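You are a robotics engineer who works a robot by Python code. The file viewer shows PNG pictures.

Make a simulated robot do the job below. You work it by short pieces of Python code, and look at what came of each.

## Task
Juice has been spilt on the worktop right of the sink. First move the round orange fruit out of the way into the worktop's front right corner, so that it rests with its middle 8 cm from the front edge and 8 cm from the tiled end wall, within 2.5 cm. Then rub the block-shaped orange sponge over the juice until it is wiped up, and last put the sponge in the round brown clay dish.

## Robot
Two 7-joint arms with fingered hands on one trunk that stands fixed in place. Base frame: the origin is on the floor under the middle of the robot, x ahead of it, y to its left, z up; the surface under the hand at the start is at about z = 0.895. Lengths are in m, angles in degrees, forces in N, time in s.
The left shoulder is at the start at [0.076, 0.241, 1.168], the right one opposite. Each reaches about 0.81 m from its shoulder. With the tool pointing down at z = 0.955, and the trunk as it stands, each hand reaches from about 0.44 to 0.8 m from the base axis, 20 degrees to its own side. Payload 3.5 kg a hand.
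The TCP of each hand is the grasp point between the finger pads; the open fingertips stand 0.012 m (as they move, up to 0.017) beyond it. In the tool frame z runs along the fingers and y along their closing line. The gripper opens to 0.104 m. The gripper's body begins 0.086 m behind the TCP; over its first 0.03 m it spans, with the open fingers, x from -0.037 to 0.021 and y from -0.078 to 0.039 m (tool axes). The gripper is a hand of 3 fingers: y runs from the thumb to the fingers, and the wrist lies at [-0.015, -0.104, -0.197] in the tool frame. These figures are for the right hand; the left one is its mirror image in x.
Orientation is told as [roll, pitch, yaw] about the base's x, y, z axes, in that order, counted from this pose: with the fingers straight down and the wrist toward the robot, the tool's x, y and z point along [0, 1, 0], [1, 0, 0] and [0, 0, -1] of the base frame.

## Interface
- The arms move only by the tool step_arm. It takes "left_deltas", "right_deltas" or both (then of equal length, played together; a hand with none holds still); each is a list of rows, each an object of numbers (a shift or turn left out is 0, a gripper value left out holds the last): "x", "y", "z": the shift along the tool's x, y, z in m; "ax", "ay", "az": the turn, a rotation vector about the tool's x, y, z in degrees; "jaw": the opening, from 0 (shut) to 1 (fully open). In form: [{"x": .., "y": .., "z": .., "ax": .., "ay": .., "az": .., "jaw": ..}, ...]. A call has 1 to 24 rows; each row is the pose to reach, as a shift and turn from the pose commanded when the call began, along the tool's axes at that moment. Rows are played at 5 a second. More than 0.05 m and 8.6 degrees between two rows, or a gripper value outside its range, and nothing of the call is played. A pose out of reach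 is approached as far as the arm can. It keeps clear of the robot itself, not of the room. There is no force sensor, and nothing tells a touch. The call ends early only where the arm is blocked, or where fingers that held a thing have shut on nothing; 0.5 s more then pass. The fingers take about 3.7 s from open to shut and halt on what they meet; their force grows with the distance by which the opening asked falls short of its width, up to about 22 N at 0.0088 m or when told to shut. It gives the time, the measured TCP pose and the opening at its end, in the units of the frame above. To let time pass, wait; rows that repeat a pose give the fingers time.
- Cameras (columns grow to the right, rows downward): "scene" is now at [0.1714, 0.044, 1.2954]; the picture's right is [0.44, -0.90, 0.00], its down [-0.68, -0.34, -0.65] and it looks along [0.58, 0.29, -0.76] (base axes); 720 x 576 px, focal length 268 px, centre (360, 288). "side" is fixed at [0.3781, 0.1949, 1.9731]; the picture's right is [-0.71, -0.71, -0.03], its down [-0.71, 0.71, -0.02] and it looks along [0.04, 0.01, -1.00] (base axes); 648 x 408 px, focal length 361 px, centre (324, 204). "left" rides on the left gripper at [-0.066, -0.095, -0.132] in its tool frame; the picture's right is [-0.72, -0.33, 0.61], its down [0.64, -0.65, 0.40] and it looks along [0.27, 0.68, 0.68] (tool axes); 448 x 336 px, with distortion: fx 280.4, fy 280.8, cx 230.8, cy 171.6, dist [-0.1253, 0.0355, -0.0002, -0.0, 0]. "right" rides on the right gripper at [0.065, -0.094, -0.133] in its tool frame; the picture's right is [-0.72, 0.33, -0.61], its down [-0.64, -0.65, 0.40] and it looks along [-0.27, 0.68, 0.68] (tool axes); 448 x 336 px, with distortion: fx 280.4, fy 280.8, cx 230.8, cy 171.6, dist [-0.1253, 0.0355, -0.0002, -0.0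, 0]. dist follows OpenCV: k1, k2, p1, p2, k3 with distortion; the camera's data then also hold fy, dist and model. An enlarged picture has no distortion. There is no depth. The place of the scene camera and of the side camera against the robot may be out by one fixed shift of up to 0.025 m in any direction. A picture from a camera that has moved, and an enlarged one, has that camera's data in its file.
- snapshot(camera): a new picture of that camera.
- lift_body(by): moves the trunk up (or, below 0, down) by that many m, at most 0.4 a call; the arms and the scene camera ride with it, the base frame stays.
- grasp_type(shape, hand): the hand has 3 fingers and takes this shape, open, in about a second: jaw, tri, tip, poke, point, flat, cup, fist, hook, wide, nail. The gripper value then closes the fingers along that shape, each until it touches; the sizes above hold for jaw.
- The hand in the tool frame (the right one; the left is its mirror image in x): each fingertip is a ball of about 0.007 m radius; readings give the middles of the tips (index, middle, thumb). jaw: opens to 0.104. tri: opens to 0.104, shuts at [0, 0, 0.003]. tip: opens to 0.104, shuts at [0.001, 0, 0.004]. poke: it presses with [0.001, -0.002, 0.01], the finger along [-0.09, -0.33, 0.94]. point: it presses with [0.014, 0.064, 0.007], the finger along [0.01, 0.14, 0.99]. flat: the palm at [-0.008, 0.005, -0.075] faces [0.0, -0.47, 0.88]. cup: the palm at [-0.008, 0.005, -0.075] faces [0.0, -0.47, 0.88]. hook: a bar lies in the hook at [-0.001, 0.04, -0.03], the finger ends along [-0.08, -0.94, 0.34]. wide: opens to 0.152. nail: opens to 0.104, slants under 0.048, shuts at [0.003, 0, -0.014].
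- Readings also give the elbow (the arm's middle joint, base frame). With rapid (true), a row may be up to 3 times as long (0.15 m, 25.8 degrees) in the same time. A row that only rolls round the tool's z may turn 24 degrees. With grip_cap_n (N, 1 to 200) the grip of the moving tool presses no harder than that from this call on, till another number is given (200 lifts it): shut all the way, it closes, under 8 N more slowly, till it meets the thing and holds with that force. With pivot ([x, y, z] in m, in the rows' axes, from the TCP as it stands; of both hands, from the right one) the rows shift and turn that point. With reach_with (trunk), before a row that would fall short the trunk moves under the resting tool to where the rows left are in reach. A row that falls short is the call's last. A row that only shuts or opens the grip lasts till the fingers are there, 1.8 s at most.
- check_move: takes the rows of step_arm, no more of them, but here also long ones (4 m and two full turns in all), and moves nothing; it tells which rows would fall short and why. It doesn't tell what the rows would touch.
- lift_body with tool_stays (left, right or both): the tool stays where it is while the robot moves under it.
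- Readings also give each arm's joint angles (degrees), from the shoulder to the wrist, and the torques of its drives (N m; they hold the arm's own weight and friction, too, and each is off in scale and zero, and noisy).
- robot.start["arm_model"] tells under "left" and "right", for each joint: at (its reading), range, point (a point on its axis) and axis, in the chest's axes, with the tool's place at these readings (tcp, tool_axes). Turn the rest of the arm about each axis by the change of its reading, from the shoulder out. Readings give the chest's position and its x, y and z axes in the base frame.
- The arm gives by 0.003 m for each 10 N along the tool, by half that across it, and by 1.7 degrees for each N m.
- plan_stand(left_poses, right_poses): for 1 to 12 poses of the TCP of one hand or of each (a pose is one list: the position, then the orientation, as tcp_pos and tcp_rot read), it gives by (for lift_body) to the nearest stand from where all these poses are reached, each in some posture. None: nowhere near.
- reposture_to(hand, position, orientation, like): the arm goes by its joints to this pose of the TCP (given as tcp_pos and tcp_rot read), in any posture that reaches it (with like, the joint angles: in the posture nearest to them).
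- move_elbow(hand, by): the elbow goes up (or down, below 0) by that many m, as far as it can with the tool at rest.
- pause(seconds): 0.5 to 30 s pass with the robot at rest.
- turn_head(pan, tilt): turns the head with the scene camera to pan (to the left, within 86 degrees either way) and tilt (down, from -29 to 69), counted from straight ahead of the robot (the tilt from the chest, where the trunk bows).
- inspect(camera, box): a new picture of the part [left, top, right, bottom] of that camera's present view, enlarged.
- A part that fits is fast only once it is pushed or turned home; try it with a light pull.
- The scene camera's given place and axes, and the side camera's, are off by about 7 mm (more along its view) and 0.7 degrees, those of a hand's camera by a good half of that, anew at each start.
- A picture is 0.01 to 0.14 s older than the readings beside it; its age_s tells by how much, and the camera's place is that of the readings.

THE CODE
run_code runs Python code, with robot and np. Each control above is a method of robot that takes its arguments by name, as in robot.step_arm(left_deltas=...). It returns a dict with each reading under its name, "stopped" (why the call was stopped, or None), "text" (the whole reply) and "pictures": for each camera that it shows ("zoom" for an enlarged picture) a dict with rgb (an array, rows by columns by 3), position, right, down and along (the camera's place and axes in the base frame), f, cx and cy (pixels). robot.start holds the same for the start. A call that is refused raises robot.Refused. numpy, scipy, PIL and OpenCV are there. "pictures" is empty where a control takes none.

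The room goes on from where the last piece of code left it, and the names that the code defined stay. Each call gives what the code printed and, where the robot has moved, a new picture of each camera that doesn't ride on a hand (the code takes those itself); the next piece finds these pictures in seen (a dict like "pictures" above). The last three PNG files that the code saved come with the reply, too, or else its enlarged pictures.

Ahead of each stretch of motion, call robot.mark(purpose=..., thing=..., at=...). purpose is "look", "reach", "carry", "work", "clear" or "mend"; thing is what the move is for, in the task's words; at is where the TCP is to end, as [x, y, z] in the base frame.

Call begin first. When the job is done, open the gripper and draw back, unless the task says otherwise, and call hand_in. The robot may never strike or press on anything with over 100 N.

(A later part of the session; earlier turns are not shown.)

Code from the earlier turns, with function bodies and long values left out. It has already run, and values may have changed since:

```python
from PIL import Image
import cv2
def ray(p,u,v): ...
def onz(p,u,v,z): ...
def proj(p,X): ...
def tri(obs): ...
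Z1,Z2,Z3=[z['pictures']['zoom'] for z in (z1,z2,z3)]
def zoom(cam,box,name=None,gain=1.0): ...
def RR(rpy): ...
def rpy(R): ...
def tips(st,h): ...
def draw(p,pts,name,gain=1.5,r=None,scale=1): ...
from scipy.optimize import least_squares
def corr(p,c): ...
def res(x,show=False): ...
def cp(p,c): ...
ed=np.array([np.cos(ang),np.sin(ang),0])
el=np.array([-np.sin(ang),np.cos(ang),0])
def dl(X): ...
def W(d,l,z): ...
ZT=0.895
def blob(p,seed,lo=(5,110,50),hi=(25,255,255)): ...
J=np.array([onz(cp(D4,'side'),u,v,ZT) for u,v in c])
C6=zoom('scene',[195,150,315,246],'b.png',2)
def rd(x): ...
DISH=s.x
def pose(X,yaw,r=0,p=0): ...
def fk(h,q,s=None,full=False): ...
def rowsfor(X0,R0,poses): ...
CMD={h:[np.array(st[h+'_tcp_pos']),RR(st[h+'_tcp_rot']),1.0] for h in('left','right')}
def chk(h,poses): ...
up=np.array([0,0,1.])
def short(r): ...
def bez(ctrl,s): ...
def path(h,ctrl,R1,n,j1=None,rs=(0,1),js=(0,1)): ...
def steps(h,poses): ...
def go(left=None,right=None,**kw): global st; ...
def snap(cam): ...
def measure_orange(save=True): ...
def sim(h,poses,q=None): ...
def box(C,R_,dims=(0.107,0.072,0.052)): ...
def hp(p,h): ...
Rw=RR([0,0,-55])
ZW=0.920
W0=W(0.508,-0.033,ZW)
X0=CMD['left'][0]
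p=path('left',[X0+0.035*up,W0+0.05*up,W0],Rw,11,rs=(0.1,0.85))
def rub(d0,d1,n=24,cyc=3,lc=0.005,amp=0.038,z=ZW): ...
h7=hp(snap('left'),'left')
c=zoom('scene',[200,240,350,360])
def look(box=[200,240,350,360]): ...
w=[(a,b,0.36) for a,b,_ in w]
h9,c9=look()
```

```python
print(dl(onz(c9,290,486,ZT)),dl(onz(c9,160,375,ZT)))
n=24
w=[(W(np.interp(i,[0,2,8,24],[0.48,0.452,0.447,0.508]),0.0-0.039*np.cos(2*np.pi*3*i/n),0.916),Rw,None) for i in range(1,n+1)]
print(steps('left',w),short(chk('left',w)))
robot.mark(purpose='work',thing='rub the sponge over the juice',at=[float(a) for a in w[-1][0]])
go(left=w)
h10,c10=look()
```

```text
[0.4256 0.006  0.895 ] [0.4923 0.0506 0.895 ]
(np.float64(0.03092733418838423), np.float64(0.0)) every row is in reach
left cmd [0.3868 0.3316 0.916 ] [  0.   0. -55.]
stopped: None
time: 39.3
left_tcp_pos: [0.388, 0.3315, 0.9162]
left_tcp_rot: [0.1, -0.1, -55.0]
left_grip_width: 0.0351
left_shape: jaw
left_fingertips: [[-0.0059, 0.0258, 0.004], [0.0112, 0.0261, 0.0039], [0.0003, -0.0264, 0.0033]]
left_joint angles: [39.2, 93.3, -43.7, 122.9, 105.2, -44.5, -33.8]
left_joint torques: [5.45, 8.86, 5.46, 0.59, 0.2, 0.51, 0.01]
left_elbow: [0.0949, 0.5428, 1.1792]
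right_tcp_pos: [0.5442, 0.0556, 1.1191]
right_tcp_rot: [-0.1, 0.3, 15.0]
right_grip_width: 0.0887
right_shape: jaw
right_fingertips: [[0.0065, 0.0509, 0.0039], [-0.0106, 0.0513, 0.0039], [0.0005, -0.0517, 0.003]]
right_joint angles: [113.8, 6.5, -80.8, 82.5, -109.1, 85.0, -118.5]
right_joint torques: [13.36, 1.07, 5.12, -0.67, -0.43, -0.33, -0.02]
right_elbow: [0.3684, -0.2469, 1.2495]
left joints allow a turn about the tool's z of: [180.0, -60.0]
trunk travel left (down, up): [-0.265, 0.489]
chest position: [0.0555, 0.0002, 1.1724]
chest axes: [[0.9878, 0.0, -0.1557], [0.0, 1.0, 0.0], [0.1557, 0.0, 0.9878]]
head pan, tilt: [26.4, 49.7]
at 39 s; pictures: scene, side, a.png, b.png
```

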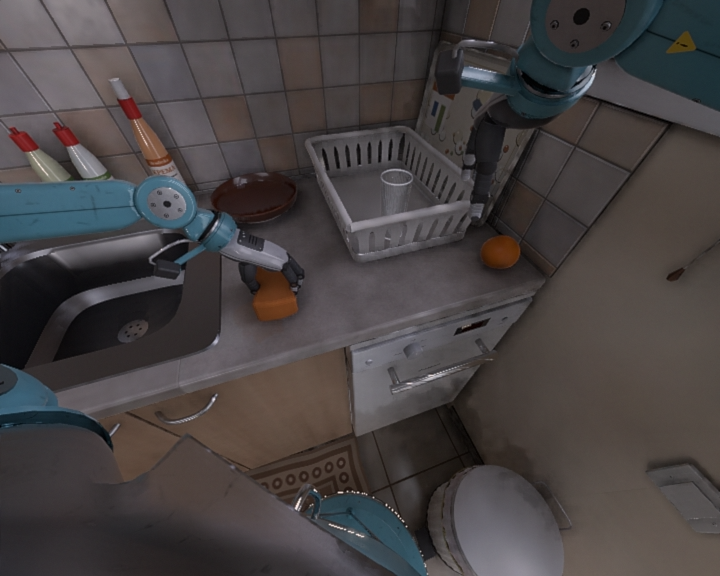

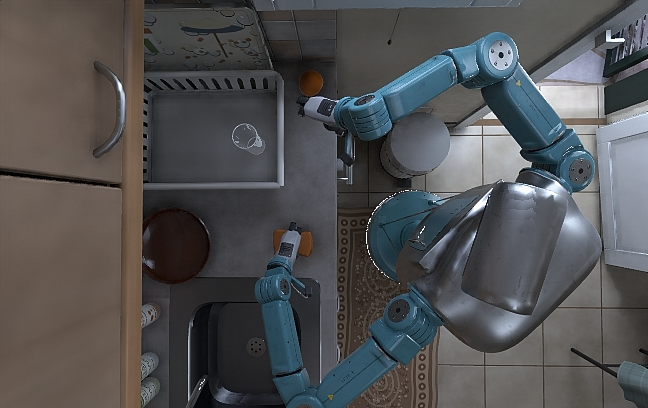

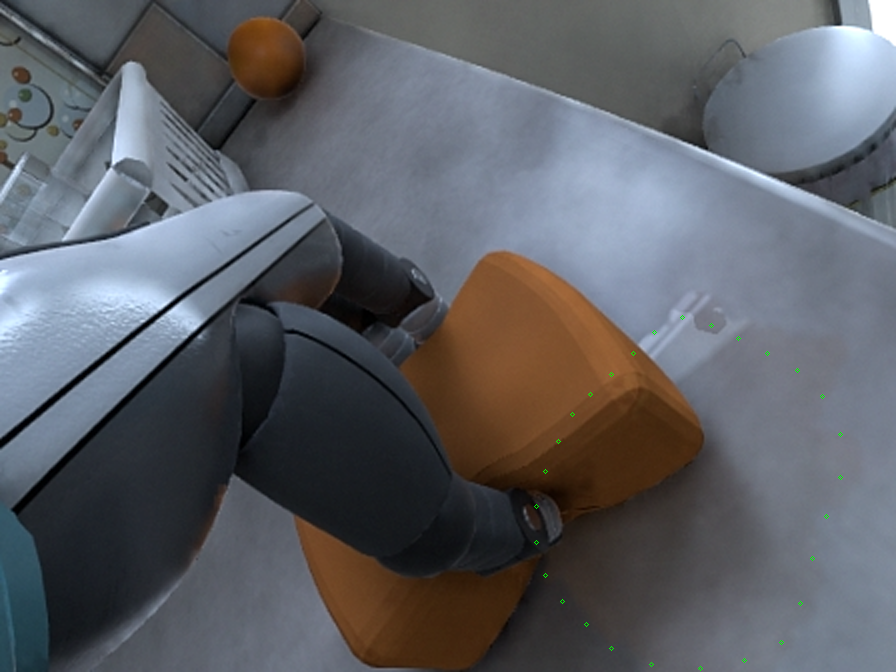

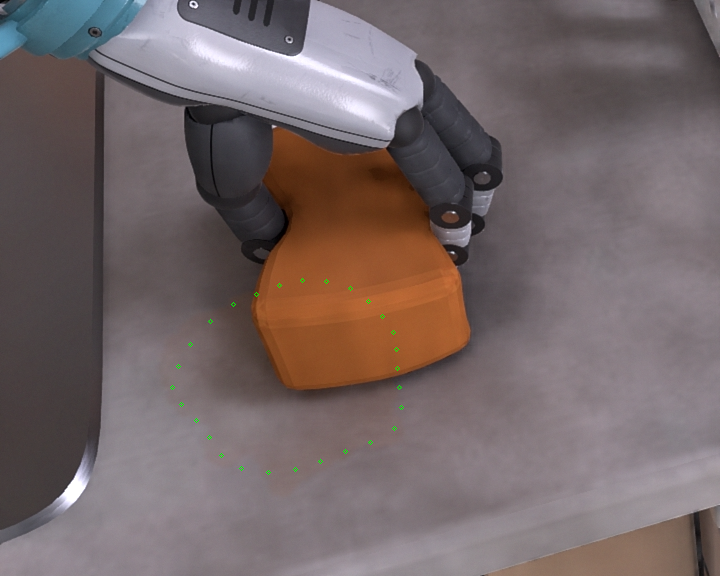

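```python
dg,lg=np.meshgrid(np.linspace(0.60,0.37,460),np.linspace(0.10,-0.12,440),indexing='ij')
G=(dg[...,None]*ed+lg[...,None]*el+np.array([0,0,ZT])).reshape(-1,3)
def tint(p):
    uv=proj(p,G).reshape(*dg.shape,2).astype(np.float32)
    im=cv2.remap(p['rgb'].astype(np.float32),uv[...,0],uv[...,1],cv2.INTER_LINEAR)
    im=cv2.GaussianBlur(im,(0,0),3)+1
    t=np.log(im[...,0]/im[...,2]);t-=np.median(t[(dg>0.395)&(dg<0.41)&(np.abs(lg)<0.05)])
    return t
def tv(t): return cv2.applyColorMap(np.clip((t+0.05)/0.3*255,0,255).astype(np.uint8),cv2.COLORMAP_TURBO)[...,::-1]
ts=[tint(cp(Z1,'scene')),tint(c9),tint(c10)]
m=(np.hypot(dg-0.47,lg-0.03)<0.008)
print([float(t[m].mean()) for t in ts])
Image.fromarray(np.hstack([tv(t) for t in ts])).save('a.png')
```

```text
[0.7460541725158691, 0.23406009376049042, 0.045361388474702835]
at 39 s; pictures: a.png
```

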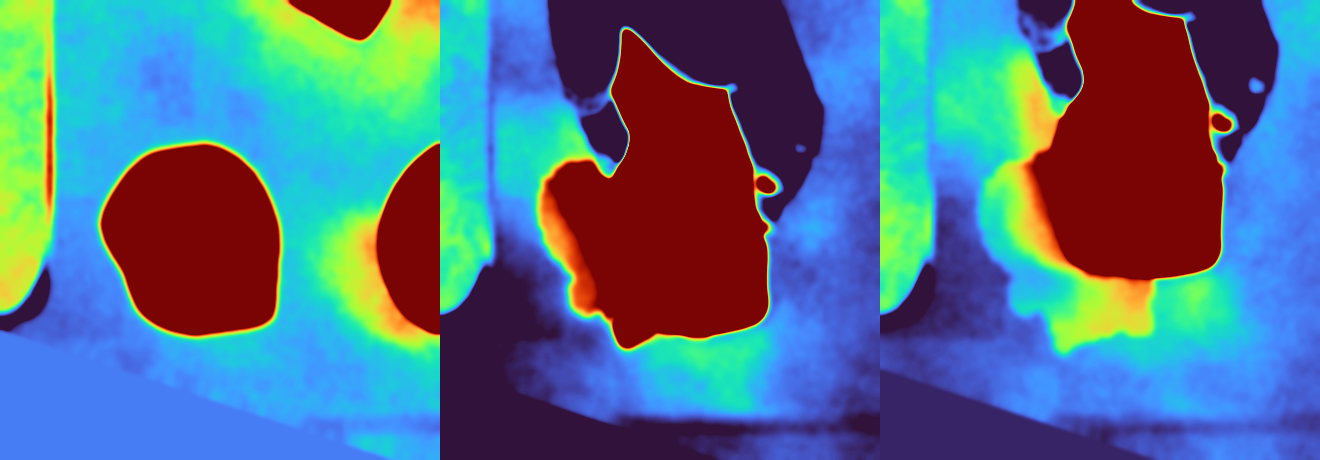

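```python
w=[(W(np.interp(i,[0,7,14,24],[0.508,0.45,0.45,0.508]),0.0-0.039*np.cos(2*np.pi*3*i/n),0.916),Rw,None) for i in range(1,n+1)]
print(steps('left',w),short(chk('left',w)))
robot.mark(purpose='work',thing='rub the sponge over the juice',at=[float(a) for a in w[-1][0]])
go(left=w)
h11,c11=look()
ts=[tint(c10),tint(c11),tint(h11)]
print([float(t[m].mean()) for t in ts])
Image.fromarray(np.hstack([tv(t) for t in ts])).save('c.png')
```

```text
(np.float64(0.028795017993126726), np.float64(0.0)) every row is in reach
left cmd [0.3868 0.3316 0.916 ] [  0.   0. -55.]
stopped: None
time: 44.5
left_tcp_pos: [0.3877, 0.3322, 0.9164]
left_tcp_rot: [0.1, 0.0, -55.0]
left_grip_width: 0.0351
left_shape: jaw
left_fingertips: [[-0.0059, 0.0258, 0.004], [0.0112, 0.0261, 0.0039], [-0.0005, -0.0273, 0.0037]]
left_joint angles: [30.8, 94.2, -35.8, 123.1, 106.0, -43.4, -34.1]
left_joint torques: [5.56, 9.62, 5.52, 0.64, 0.19, 0.53, 0.06]
left_elbow: [0.0947, 0.5442, 1.1834]
right_tcp_pos: [0.5443, 0.0556, 1.119]
right_tcp_rot: [-0.1, 0.3, 15.0]
right_grip_width: 0.0887
right_shape: jaw
right_fingertips: [[0.0065, 0.0509, 0.0039], [-0.0106, 0.0513, 0.0039], [0.0005, -0.0517, 0.003]]
right_joint angles: [113.8, 6.5, -80.8, 82.5, -109.1, 85.0, -118.5]
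right_joint torques: [12.92, 0.84, 5.5, -0.74, -0.48, -0.33, -0.02]
right_elbow: [0.3684, -0.2469, 1.2495]
left joints allow a turn about the tool's z of: [180.0, -20.0]
trunk travel left (down, up): [-0.265, 0.489]
chest position: [0.0556, 0.0002, 1.1724]
chest axes: [[0.9878, 0.0, -0.1559], [0.0, 1.0, 0.0], [0.1559, 0.0, 0.9878]]
head pan, tilt: [26.4, 49.7]
[0.045361388474702835, 0.016712281852960587, 0.047528985887765884]
at 45 s; pictures: scene, side, a.png, b.png, c.png
```

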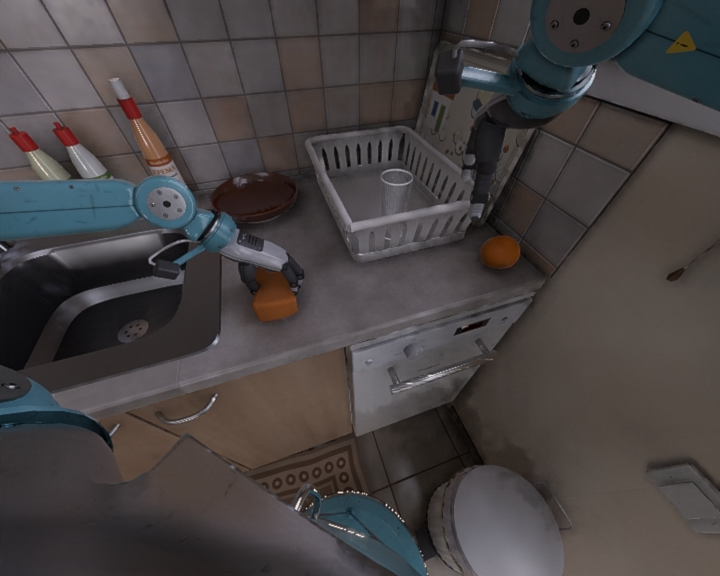

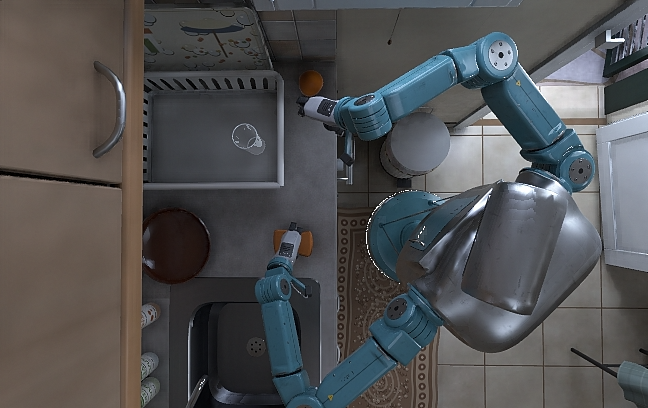

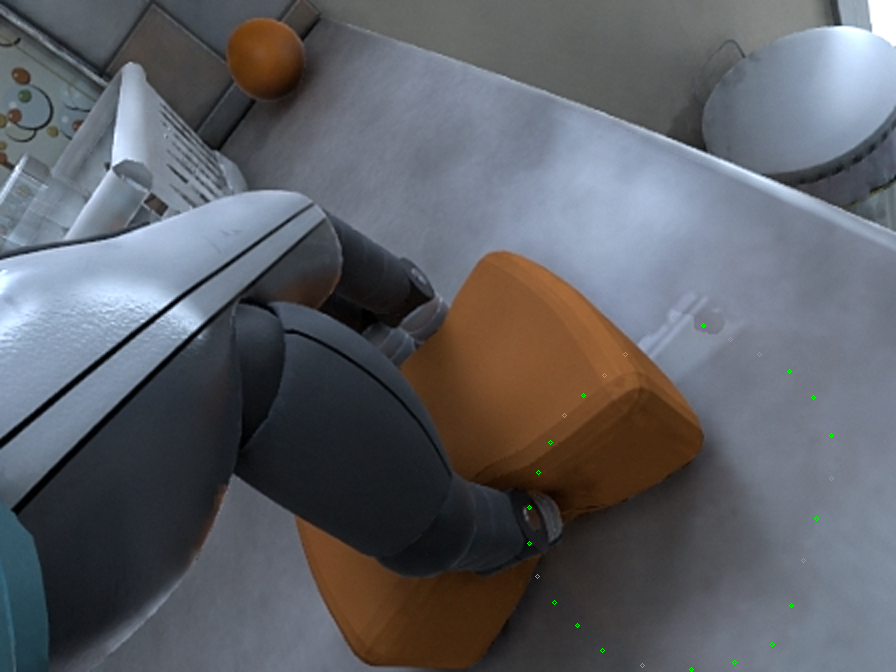

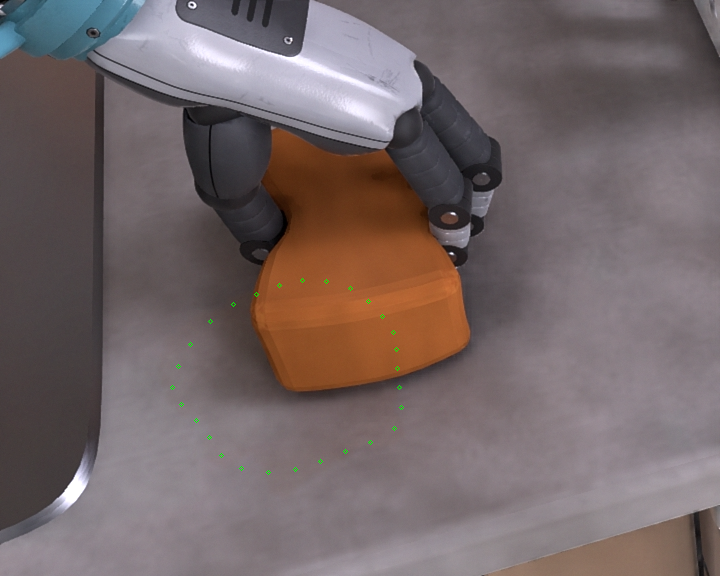

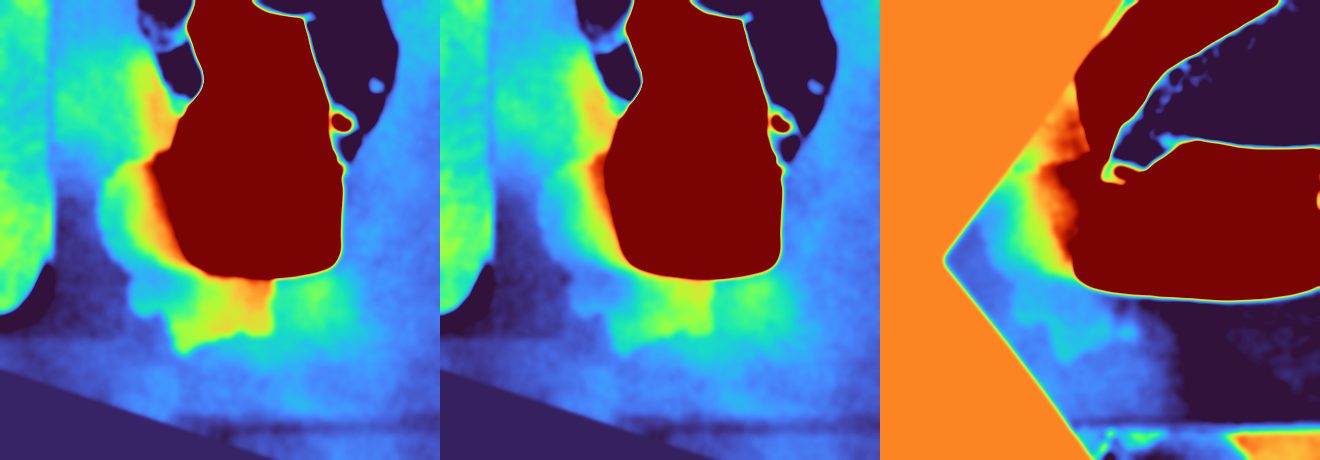

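```python
st=robot.pause(seconds=5)
h12,c12=look()
def edge(t):
    f=lambda d,l:float(t[np.hypot(dg-d,lg-l)<0.003].mean())
    return np.round([f(0.492,0.043)-f(0.492,0.058),f(0.431,0.008)-f(0.417,0.010),f(0.452,0.028)-f(0.445,0.042)],3)
ts=[tint(c10),tint(c11),tint(c12)]
print([edge(t) for t in [tint(c9)]+ts])
Image.fromarray(np.hstack([tv(t) for t in ts])).save('c.png')
```

```text
[array([0.187, 0.575, 0.235]), array([0.076, 0.1  , 0.057]), array([0.044, 0.057, 0.03 ]), array([0.027, 0.038, 0.017])]
at 50 s; pictures: scene, side, a.png, b.png, c.png
```

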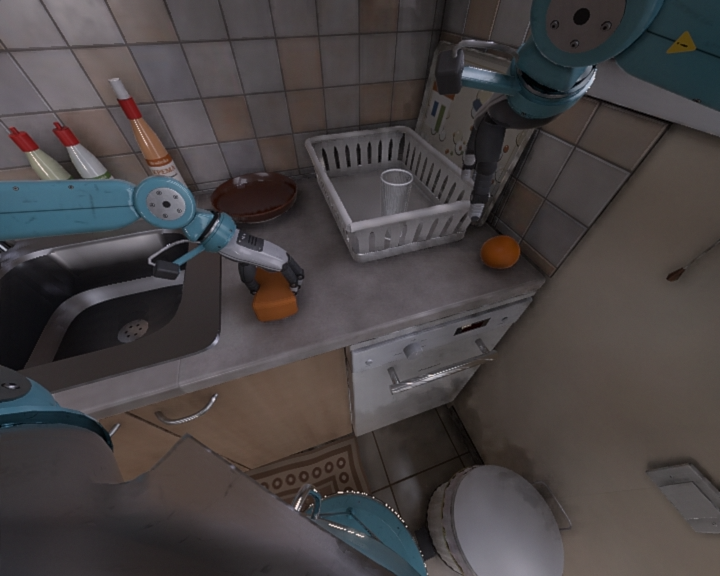

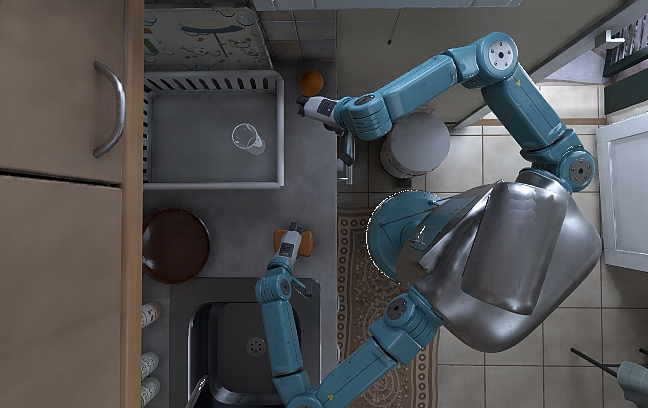

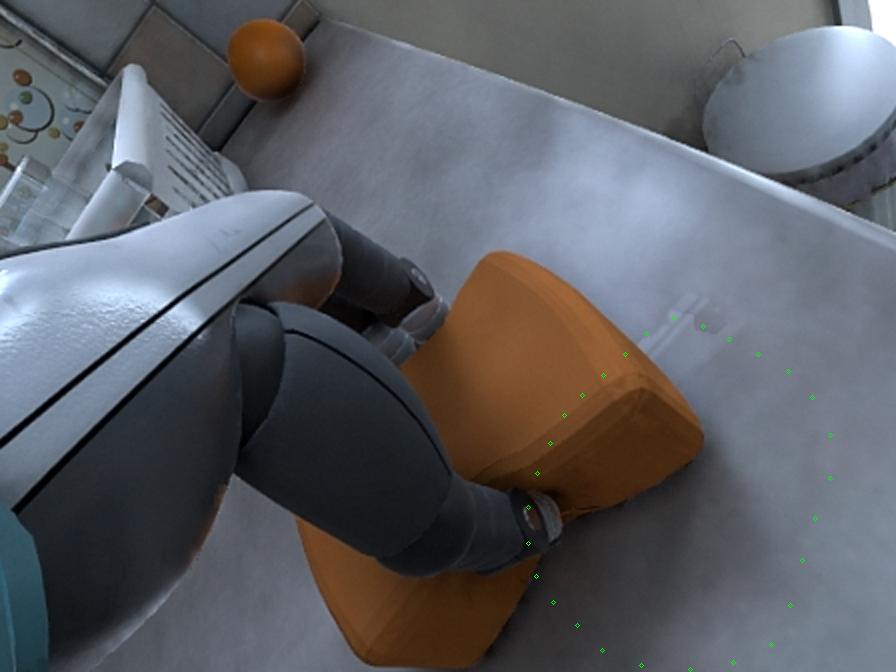

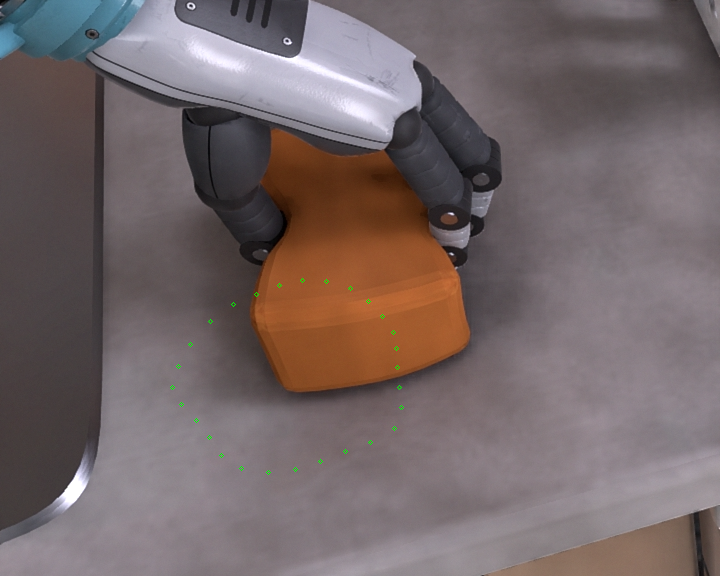

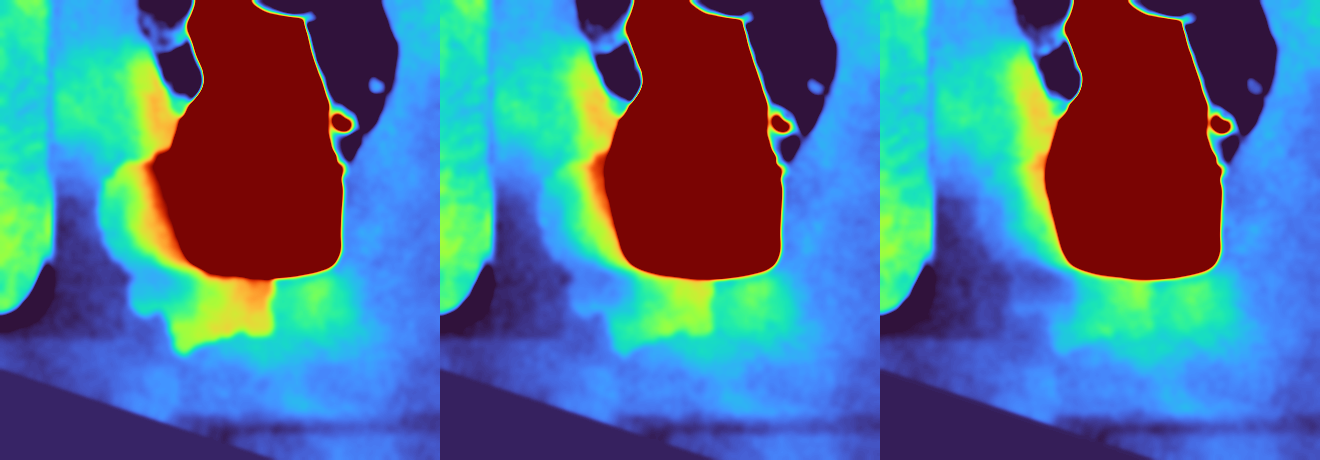

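```python
q=cp(C6,'scene')
for nm,pts in [('wall foot',[(400,179),(300,195),(200,237),(137,310),(520,190),(590,240)]),('floor',[(400,225),(300,245),(225,295),(200,345),(500,238),(545,275)])]:
    s=least_squares(lambda x:[np.linalg.norm(onz(q,u,v,x[0])[:2]-DISH[:2])-x[1] for u,v in pts],[0.91,0.08]);print(nm,s.x,np.abs(s.fun).max())
Rd=RR([0,0,12]);DP=W(0.860,-0.028,0.94);X0=CMD['left'][0]
p=path('left',[X0+0.085*up,X0+0.10*up+0.05*ed,DP+0.085*up-0.06*ed,DP+0.075*up,DP+0.03*up],Rd,19,rs=(0.1,0.9))
print(steps('left',p),short(chk('left',p+[(DP-0.015*up,Rd,None)])))
for (qq,e),a in zip(sim('left',p),p): print(dl(a[0]),np.round(qq),dl(e))
```

```text
wall foot [0.9188 0.1027] 0.0009958561568294
floor [0.9074 0.0779] 0.001401640857829567
(np.float64(0.030229752699540046), np.float64(6.03817627704482)) every row is in reach
[ 0.5083 -0.039   0.9256] [ 32.  95. -35. 123. 107. -44. -34.] [0.4497 0.3178 1.1873]
[ 0.51   -0.039   0.9387] [ 33.  96. -34. 123. 109. -46. -34.] [0.4484 0.3188 1.1915]
[ 0.5153 -0.0389  0.9546] [ 34.  96. -32. 122. 111. -49. -34.] [0.4478 0.3192 1.1935]
[ 0.5271 -0.0386  0.9706] [ 35.  96. -30. 121. 111. -50. -31.] [0.4464 0.3202 1.1974]
[ 0.5458 -0.0381  0.9838] [ 36.  96. -28. 119. 110. -52. -27.] [0.4471 0.3196 1.1962]
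[ 0.5693 -0.0373  0.9937] [ 36.  94. -26. 115. 107. -55. -22.] [0.4505 0.3167 1.1884]
[ 0.5958 -0.0364  1.0009] [ 38.  91. -24. 111. 103. -59. -18.] [0.4561 0.311  1.1744]
[ 0.6243 -0.0355  1.006 ] [ 41.  86. -23. 106.  98. -64. -14.] [0.4634 0.3016 1.1569]
[ 0.654  -0.0344  1.0096] [ 45.  82. -24. 101.  92. -68. -10.] [0.4716 0.2886 1.1406]
[ 0.6842 -0.0334  1.0119] [ 50.  77. -25.  96.  86. -71.  -7.] [0.4799 0.2729 1.1279]
[ 0.714  -0.0323  1.0131] [ 55.  73. -26.  90.  81. -74.  -5.] [0.4882 0.2555 1.119 ]
[ 0.743  -0.0314  1.013 ] [ 60.  69. -28.  83.  75. -75.  -3.] [0.4961 0.237  1.1136]
[ 0.7705 -0.0304  1.0118] [ 64.  66. -30.  77.  70. -76.  -2.] [0.5032 0.2179 1.1113]
[ 0.7959 -0.0296  1.0094] [ 68.  62. -31.  70.  65. -75.  -1.] [0.5095 0.1987 1.1116]
[ 0.8185 -0.029   1.0054] [ 72.  59. -33.  62.  61. -74.  -1.] [0.5147 0.1799 1.1138]
[ 0.8375 -0.0284  0.9994] [ 75.  56. -34.  55.  58. -73.  -1.] [0.5186 0.1622 1.1172]
[ 0.8517 -0.0281  0.9905] [ 78.  53. -35.  47.  57. -70.  -6.] [0.5213 0.1461 1.1214]
[ 0.8587 -0.028   0.9795] [ 79.  51. -35.  43.  57. -68.  -8.] [0.5221 0.1373 1.1217]
[ 0.86  -0.028  0.97 ] [ 78.  51. -35.  42.  57. -67.  -9.] [0.5216 0.1359 1.1186]
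at 50 s; pictures: scene, side
```

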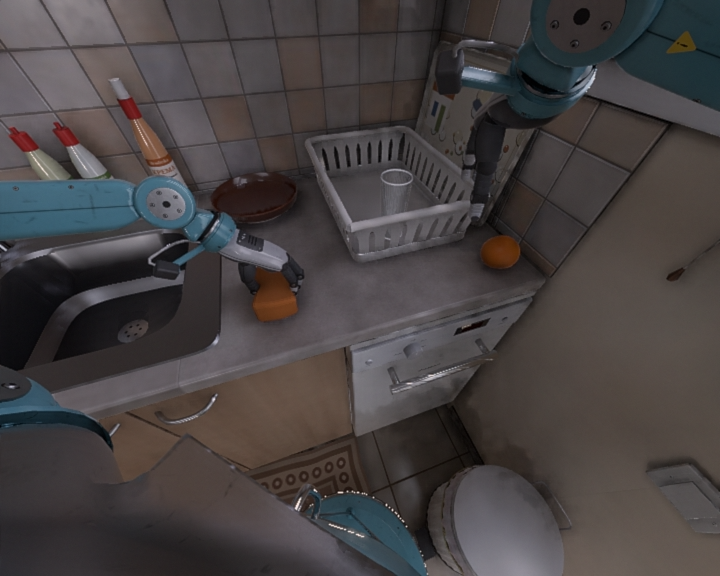

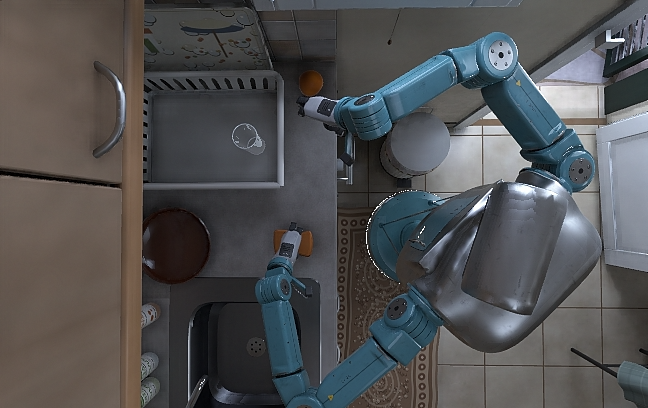

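```python
robot.mark(purpose='carry',thing='sponge to the round brown clay dish',at=[float(DP[0]),float(DP[1]),0.932])
go(left=p)
h13=hp(snap('left'),'left')
circ=lambda r,z:[np.array([DISH[0]+r*np.cos(a),DISH[1]+r*np.sin(a),z]) for a in np.linspace(0,2*np.pi,36,endpoint=False)]
draw(h13,circ(0.1128,0.938)+circ(0.078,0.907),'a.png',gain=1.6,scale=2)
c13=cp(zoom('scene',[190,230,370,374],'b.png',1.5),'scene')
c14=cp(zoom('scene',[195,140,315,236],'c.png',1.8),'scene')
```

```text
left cmd [0.6279 0.5883 0.97  ] [ 0.  0. 12.]
stopped: None
time: 53.7
left_tcp_pos: [0.6279, 0.5883, 0.9698]
left_tcp_rot: [0.1, 0.0, 12.2]
left_grip_width: 0.0352
left_shape: jaw
left_fingertips: [[-0.0059, 0.0258, 0.004], [0.0112, 0.0261, 0.0039], [-0.0005, -0.0273, 0.0037]]
left_joint angles: [76.9, 50.3, -31.4, 42.2, 54.7, -68.0, -9.3]
left_joint torques: [13.35, 4.01, 3.66, 3.53, 0.11, 0.6, 0.01]
left_elbow: [0.2743, 0.4627, 1.1145]
right_tcp_pos: [0.5448, 0.0545, 1.1203]
right_tcp_rot: [-0.1, 0.3, 15.0]
right_grip_width: 0.0887
right_shape: jaw
right_fingertips: [[0.0065, 0.0509, 0.0039], [-0.0106, 0.0513, 0.0039], [0.0005, -0.0517, 0.003]]
right_joint angles: [113.8, 6.5, -80.8, 82.5, -109.1, 85.0, -118.5]
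right_joint torques: [13.33, 0.45, 5.35, -0.36, -0.43, -0.29, -0.03]
right_elbow: [0.3684, -0.2469, 1.2495]
left joints allow a turn about the tool's z of: [10.0, -70.0]
trunk travel left (down, up): [-0.265, 0.489]
chest position: [0.0556, 0.0002, 1.1724]
chest axes: [[0.9878, 0.0, -0.1558], [0.0, 1.0, 0.0], [0.1558, 0.0, 0.9878]]
head pan, tilt: [26.4, 49.7]
at 54 s; pictures: scene, side, a.png, b.png, c.png
```

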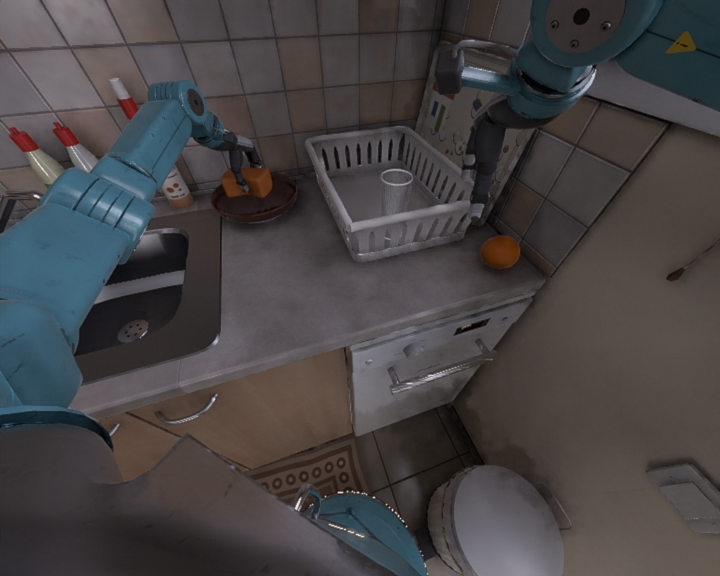

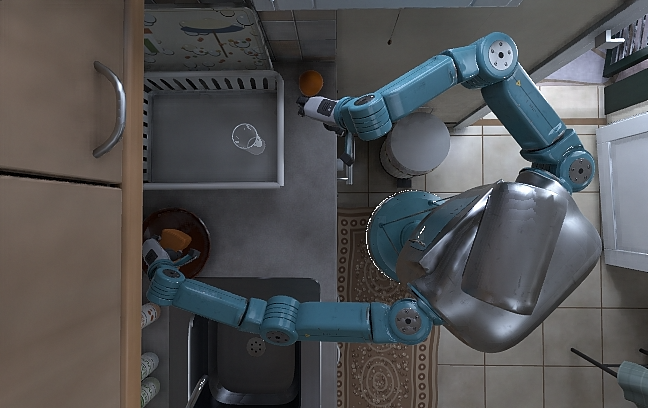

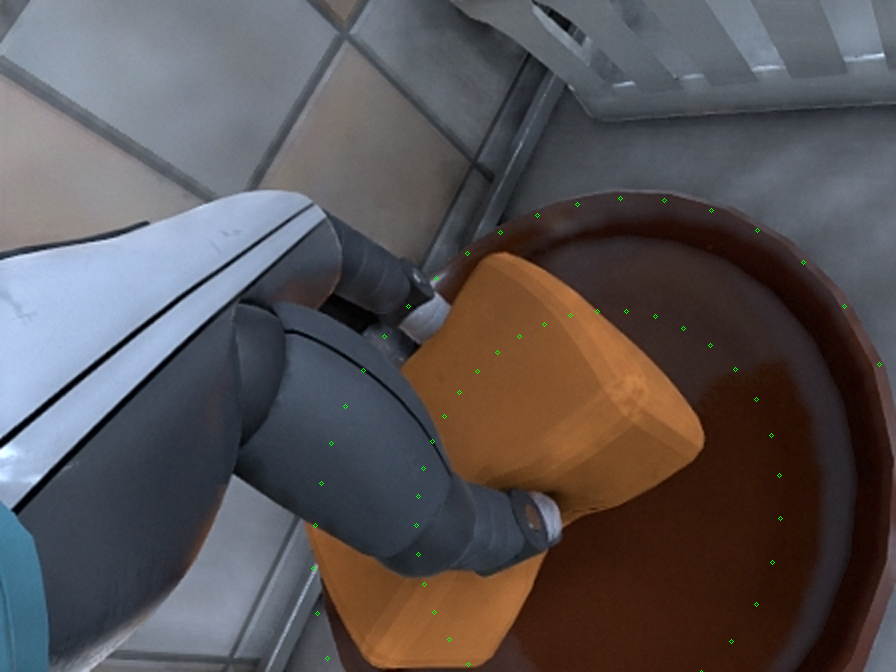

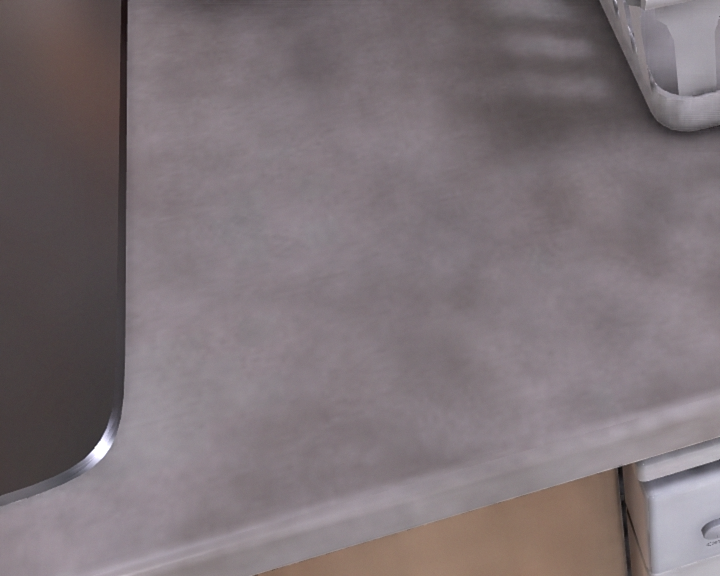

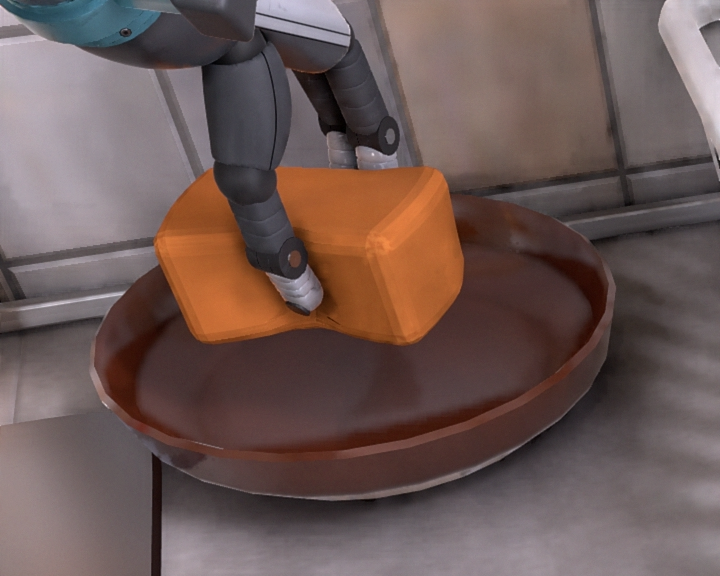

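```python
DQ=np.array([DP[0],DP[1],0.931])
robot.mark(purpose='carry',thing='sponge to the round brown clay dish',at=[float(a) for a in DQ])
go(left=path('left',[DQ],Rd,5))
robot.mark(purpose='clear',thing='block-shaped orange sponge',at=[float(a) for a in DQ])
go(left=[(DQ,Rd,1.0)])
h15=hp(snap('left'),'left');draw(h15,[],'a.png',gain=1.6,scale=2)
c15=cp(zoom('scene',[195,140,315,236],'c.png',1.8),'scene')
```

```text
left cmd [0.6279 0.5883 0.931 ] [ 0.  0. 12.]
stopped: None
time: 55.3
left_tcp_pos: [0.6276, 0.5896, 0.9308]
left_tcp_rot: [0.1, 0.0, 12.2]
left_grip_width: 0.0352
left_shape: jaw
left_fingertips: [[-0.0059, 0.0258, 0.004], [0.0112, 0.0261, 0.0039], [-0.0005, -0.0273, 0.0037]]
left_joint angles: [72.5, 49.5, -30.4, 40.8, 55.5, -63.4, -10.4]
left_joint torques: [12.85, 5.32, 3.49, 3.91, 0.14, 0.56, 0.06]
left_elbow: [0.2732, 0.4633, 1.0986]
right_tcp_pos: [0.5448, 0.0545, 1.1203]
right_tcp_rot: [-0.1, 0.3, 15.0]
right_grip_width: 0.0887
right_shape: jaw
right_fingertips: [[0.0065, 0.0509, 0.0039], [-0.0106, 0.0513, 0.0039], [0.0005, -0.0517, 0.003]]
right_joint angles: [113.8, 6.5, -80.8, 82.5, -109.1, 85.0, -118.5]
right_joint torques: [13.45, 0.3, 5.02, -0.55, -0.49, -0.34, 0.03]
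right_elbow: [0.3684, -0.2469, 1.2495]
left joints allow a turn about the tool's z of: [10.0, -70.0]
trunk travel left (down, up): [-0.265, 0.489]
chest position: [0.0556, 0.0002, 1.1724]
chest axes: [[0.9878, 0.0, -0.1558], [0.0, 1.0, 0.0], [0.1558, 0.0, 0.9878]]
head pan, tilt: [26.4, 49.7]
left cmd [0.6279 0.5883 0.931 ] [ 0.  0. 12.]
stopped: None
time: 56.7
left_tcp_pos: [0.6276, 0.5896, 0.9309]
left_tcp_rot: [0.1, 0.0, 12.2]
left_grip_width: 0.0967
left_shape: jaw
left_fingertips: [[-0.0064, 0.0555, 0.0039], [0.011, 0.0593, 0.0043], [-0.0001, -0.059, 0.0019]]
left_joint angles: [72.5, 49.5, -30.4, 40.8, 55.5, -63.4, -10.3]
left_joint torques: [12.66, 4.89, 3.5, 3.78, 0.14, 0.54, 0.05]
left_elbow: [0.2732, 0.4633, 1.0986]
right_tcp_pos: [0.5448, 0.0545, 1.1203]
right_tcp_rot: [-0.1, 0.3, 15.0]
right_grip_width: 0.0887
right_shape: jaw
right_fingertips: [[0.0065, 0.0509, 0.0039], [-0.0106, 0.0513, 0.0039], [0.0005, -0.0517, 0.003]]
right_joint angles: [113.8, 6.5, -80.8, 82.5, -109.1, 85.0, -118.5]
right_joint torques: [13.57, 0.78, 4.78, -0.48, -0.44, -0.36, -0.04]
right_elbow: [0.3684, -0.2469, 1.2495]
left joints allow a turn about the tool's z of: [10.0, -70.0]
trunk travel left (down, up): [-0.265, 0.489]
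chest position: [0.0556, 0.0002, 1.1724]
chest axes: [[0.9878, 0.0, -0.1558], [0.0, 1.0, 0.0], [0.1558, 0.0, 0.9878]]
head pan, tilt: [26.4, 49.7]
at 58 s; pictures: scene, side, a.png, c.png
```

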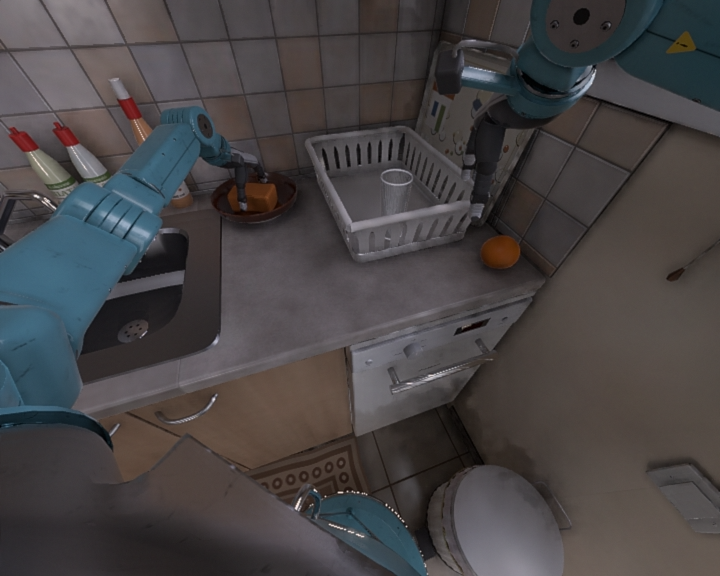

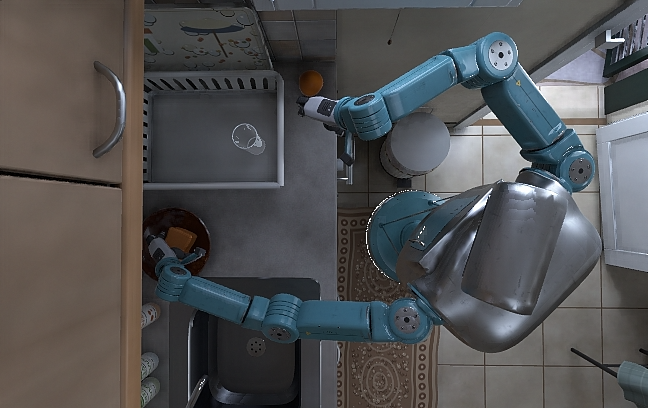

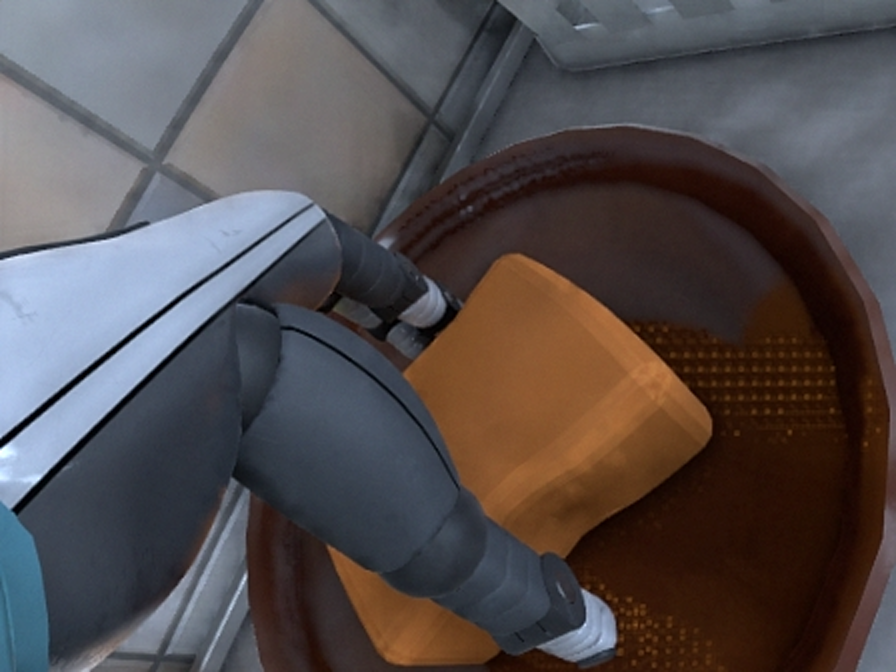

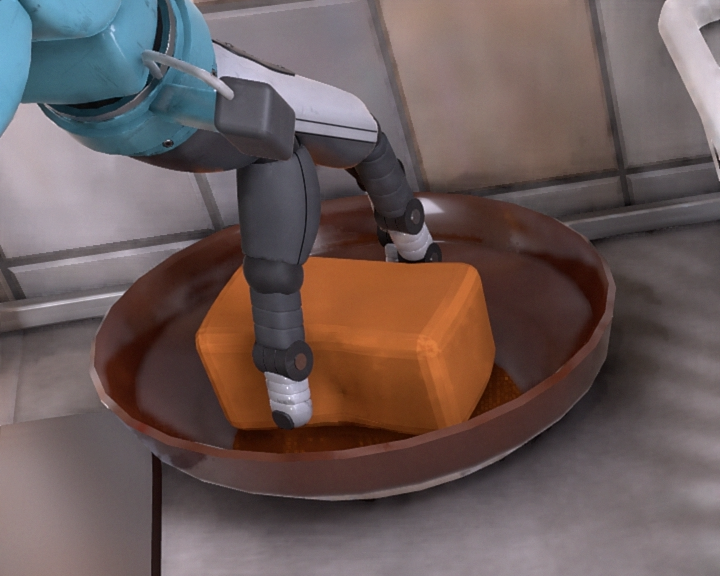

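```python
LK=W(0.66,0.02,1.09);X0=CMD['left'][0]
p=path('left',[X0+0.09*up,X0+0.11*up,X0+0.14*up-0.03*ed,LK],RR([0,0,0]),12,rs=(0.35,1))
r=short(chk('left',p));print(steps('left',p),r)
assert r.startswith('every row')
robot.mark(purpose='clear',thing='block-shaped orange sponge',at=[float(a) for a in LK])
go(left=p)
O2=measure_orange(save=False)
c16=cp(zoom('scene',[190,160,400,370],'a.png',1.6),'scene')
d16=cp(zoom('side',[130,50,360,300],'b.png',1.6),'side')
c17=cp(zoom('scene',[200,240,350,360]),'scene');d17=cp(zoom('side',[240,200,360,295]),'side')
print(edge(tint(c17)))
Image.fromarray(np.hstack([tv(tint(c17)),tv(tint(d17))])).save('c.png')
```

```text
(np.float64(0.03490314269794117), np.float64(2.0913758090766708)) every row is in reach
left cmd [0.4525 0.4808 1.09  ] [ 0.  0. -0.]
stopped: None
time: 63.3
left_tcp_pos: [0.4537, 0.48, 1.0906]
left_tcp_rot: [-0.1, -0.2, 0.2]
left_grip_width: 0.0967
left_shape: jaw
left_fingertips: [[-0.0064, 0.0555, 0.0039], [0.011, 0.0593, 0.0043], [0.0002, -0.0589, 0.0006]]
left_joint angles: [49.3, 94.8, -20.3, 107.2, 89.5, -72.2, 16.5]
left_joint torques: [5.91, 8.27, 6.62, -0.85, -0.02, 0.46, 0.0]
left_elbow: [0.0873, 0.5411, 1.1954]
right_tcp_pos: [0.5451, 0.0546, 1.12]
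right_tcp_rot: [-0.1, 0.4, 15.0]
right_grip_width: 0.0887
right_shape: jaw
right_fingertips: [[0.0065, 0.0509, 0.0039], [-0.0106, 0.0513, 0.0039], [0.0005, -0.0517, 0.003]]
right_joint angles: [114.0, 6.4, -80.6, 82.4, -109.0, 85.2, -118.6]
right_joint torques: [13.69, 0.32, 5.05, -0.14, -0.46, -0.25, 0.03]
right_elbow: [0.3662, -0.2445, 1.2511]
left joints allow a turn about the tool's z of: [80.0, -50.0]
trunk travel left (down, up): [-0.265, 0.489]
chest position: [0.0568, -0.0011, 1.171]
chest axes: [[0.9875, 0.0, -0.1578], [0.0, 1.0, -0.0001], [0.1578, 0.0001, 0.9875]]
head pan, tilt: [26.4, 49.7]
orange [ 0.687  -0.0328  0.9278] [0.0001, 0.0001] from front edge 0.0766, from wall 0.0820
[0.005 0.011 0.008]
at 67 s; pictures: scene, side, a.png, b.png, c.png
```

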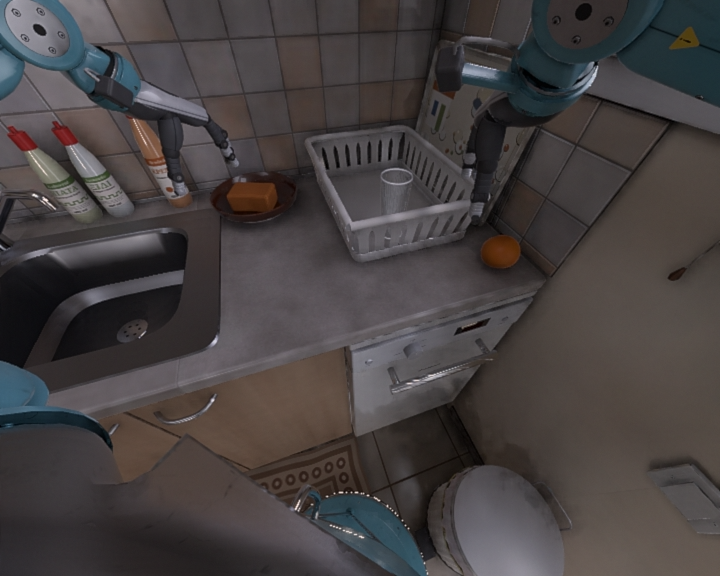

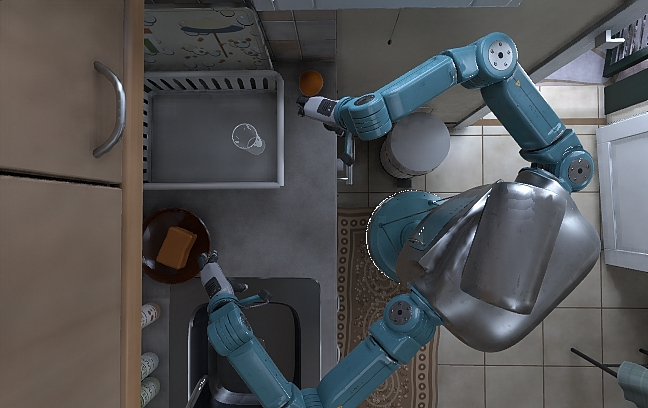

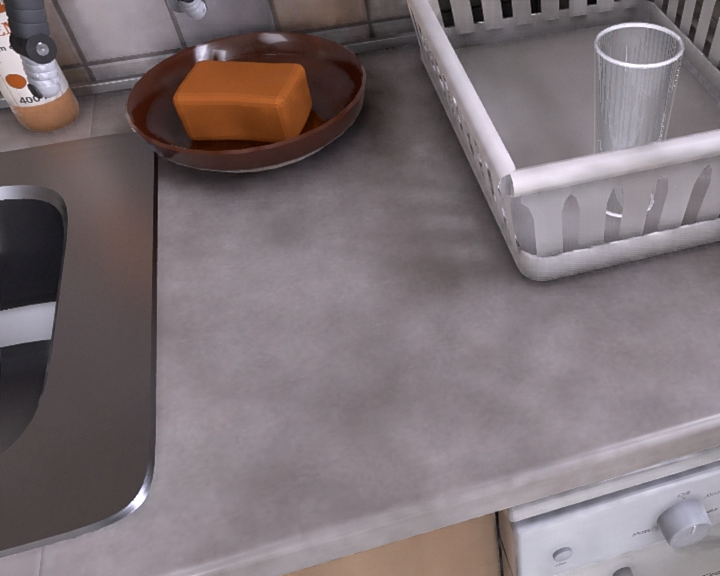

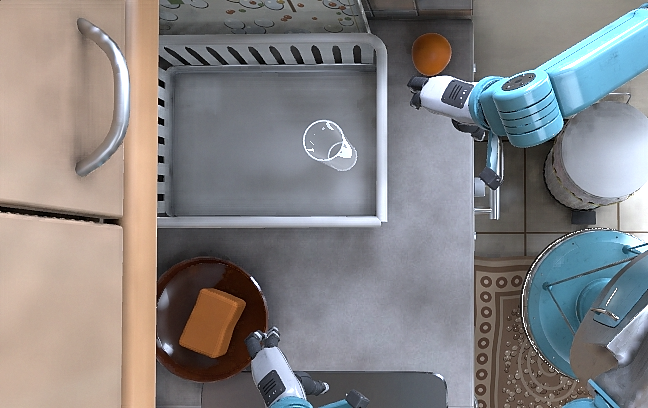

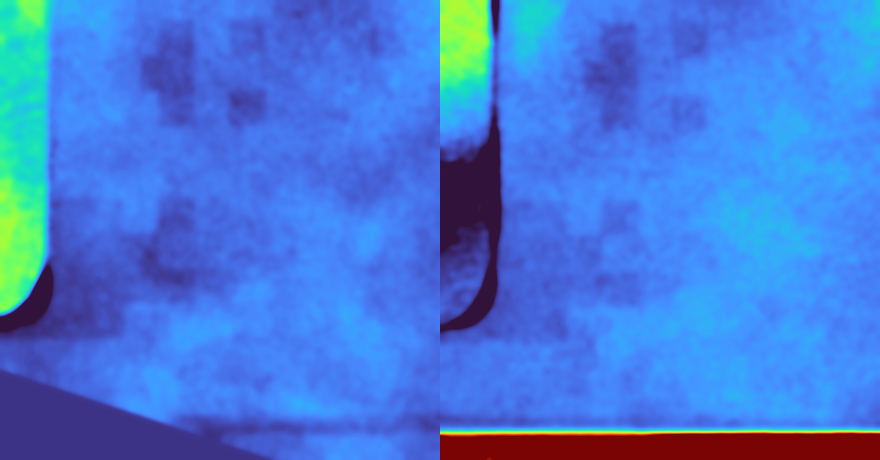

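Request:
hand_in()

```text
Handed in.
```

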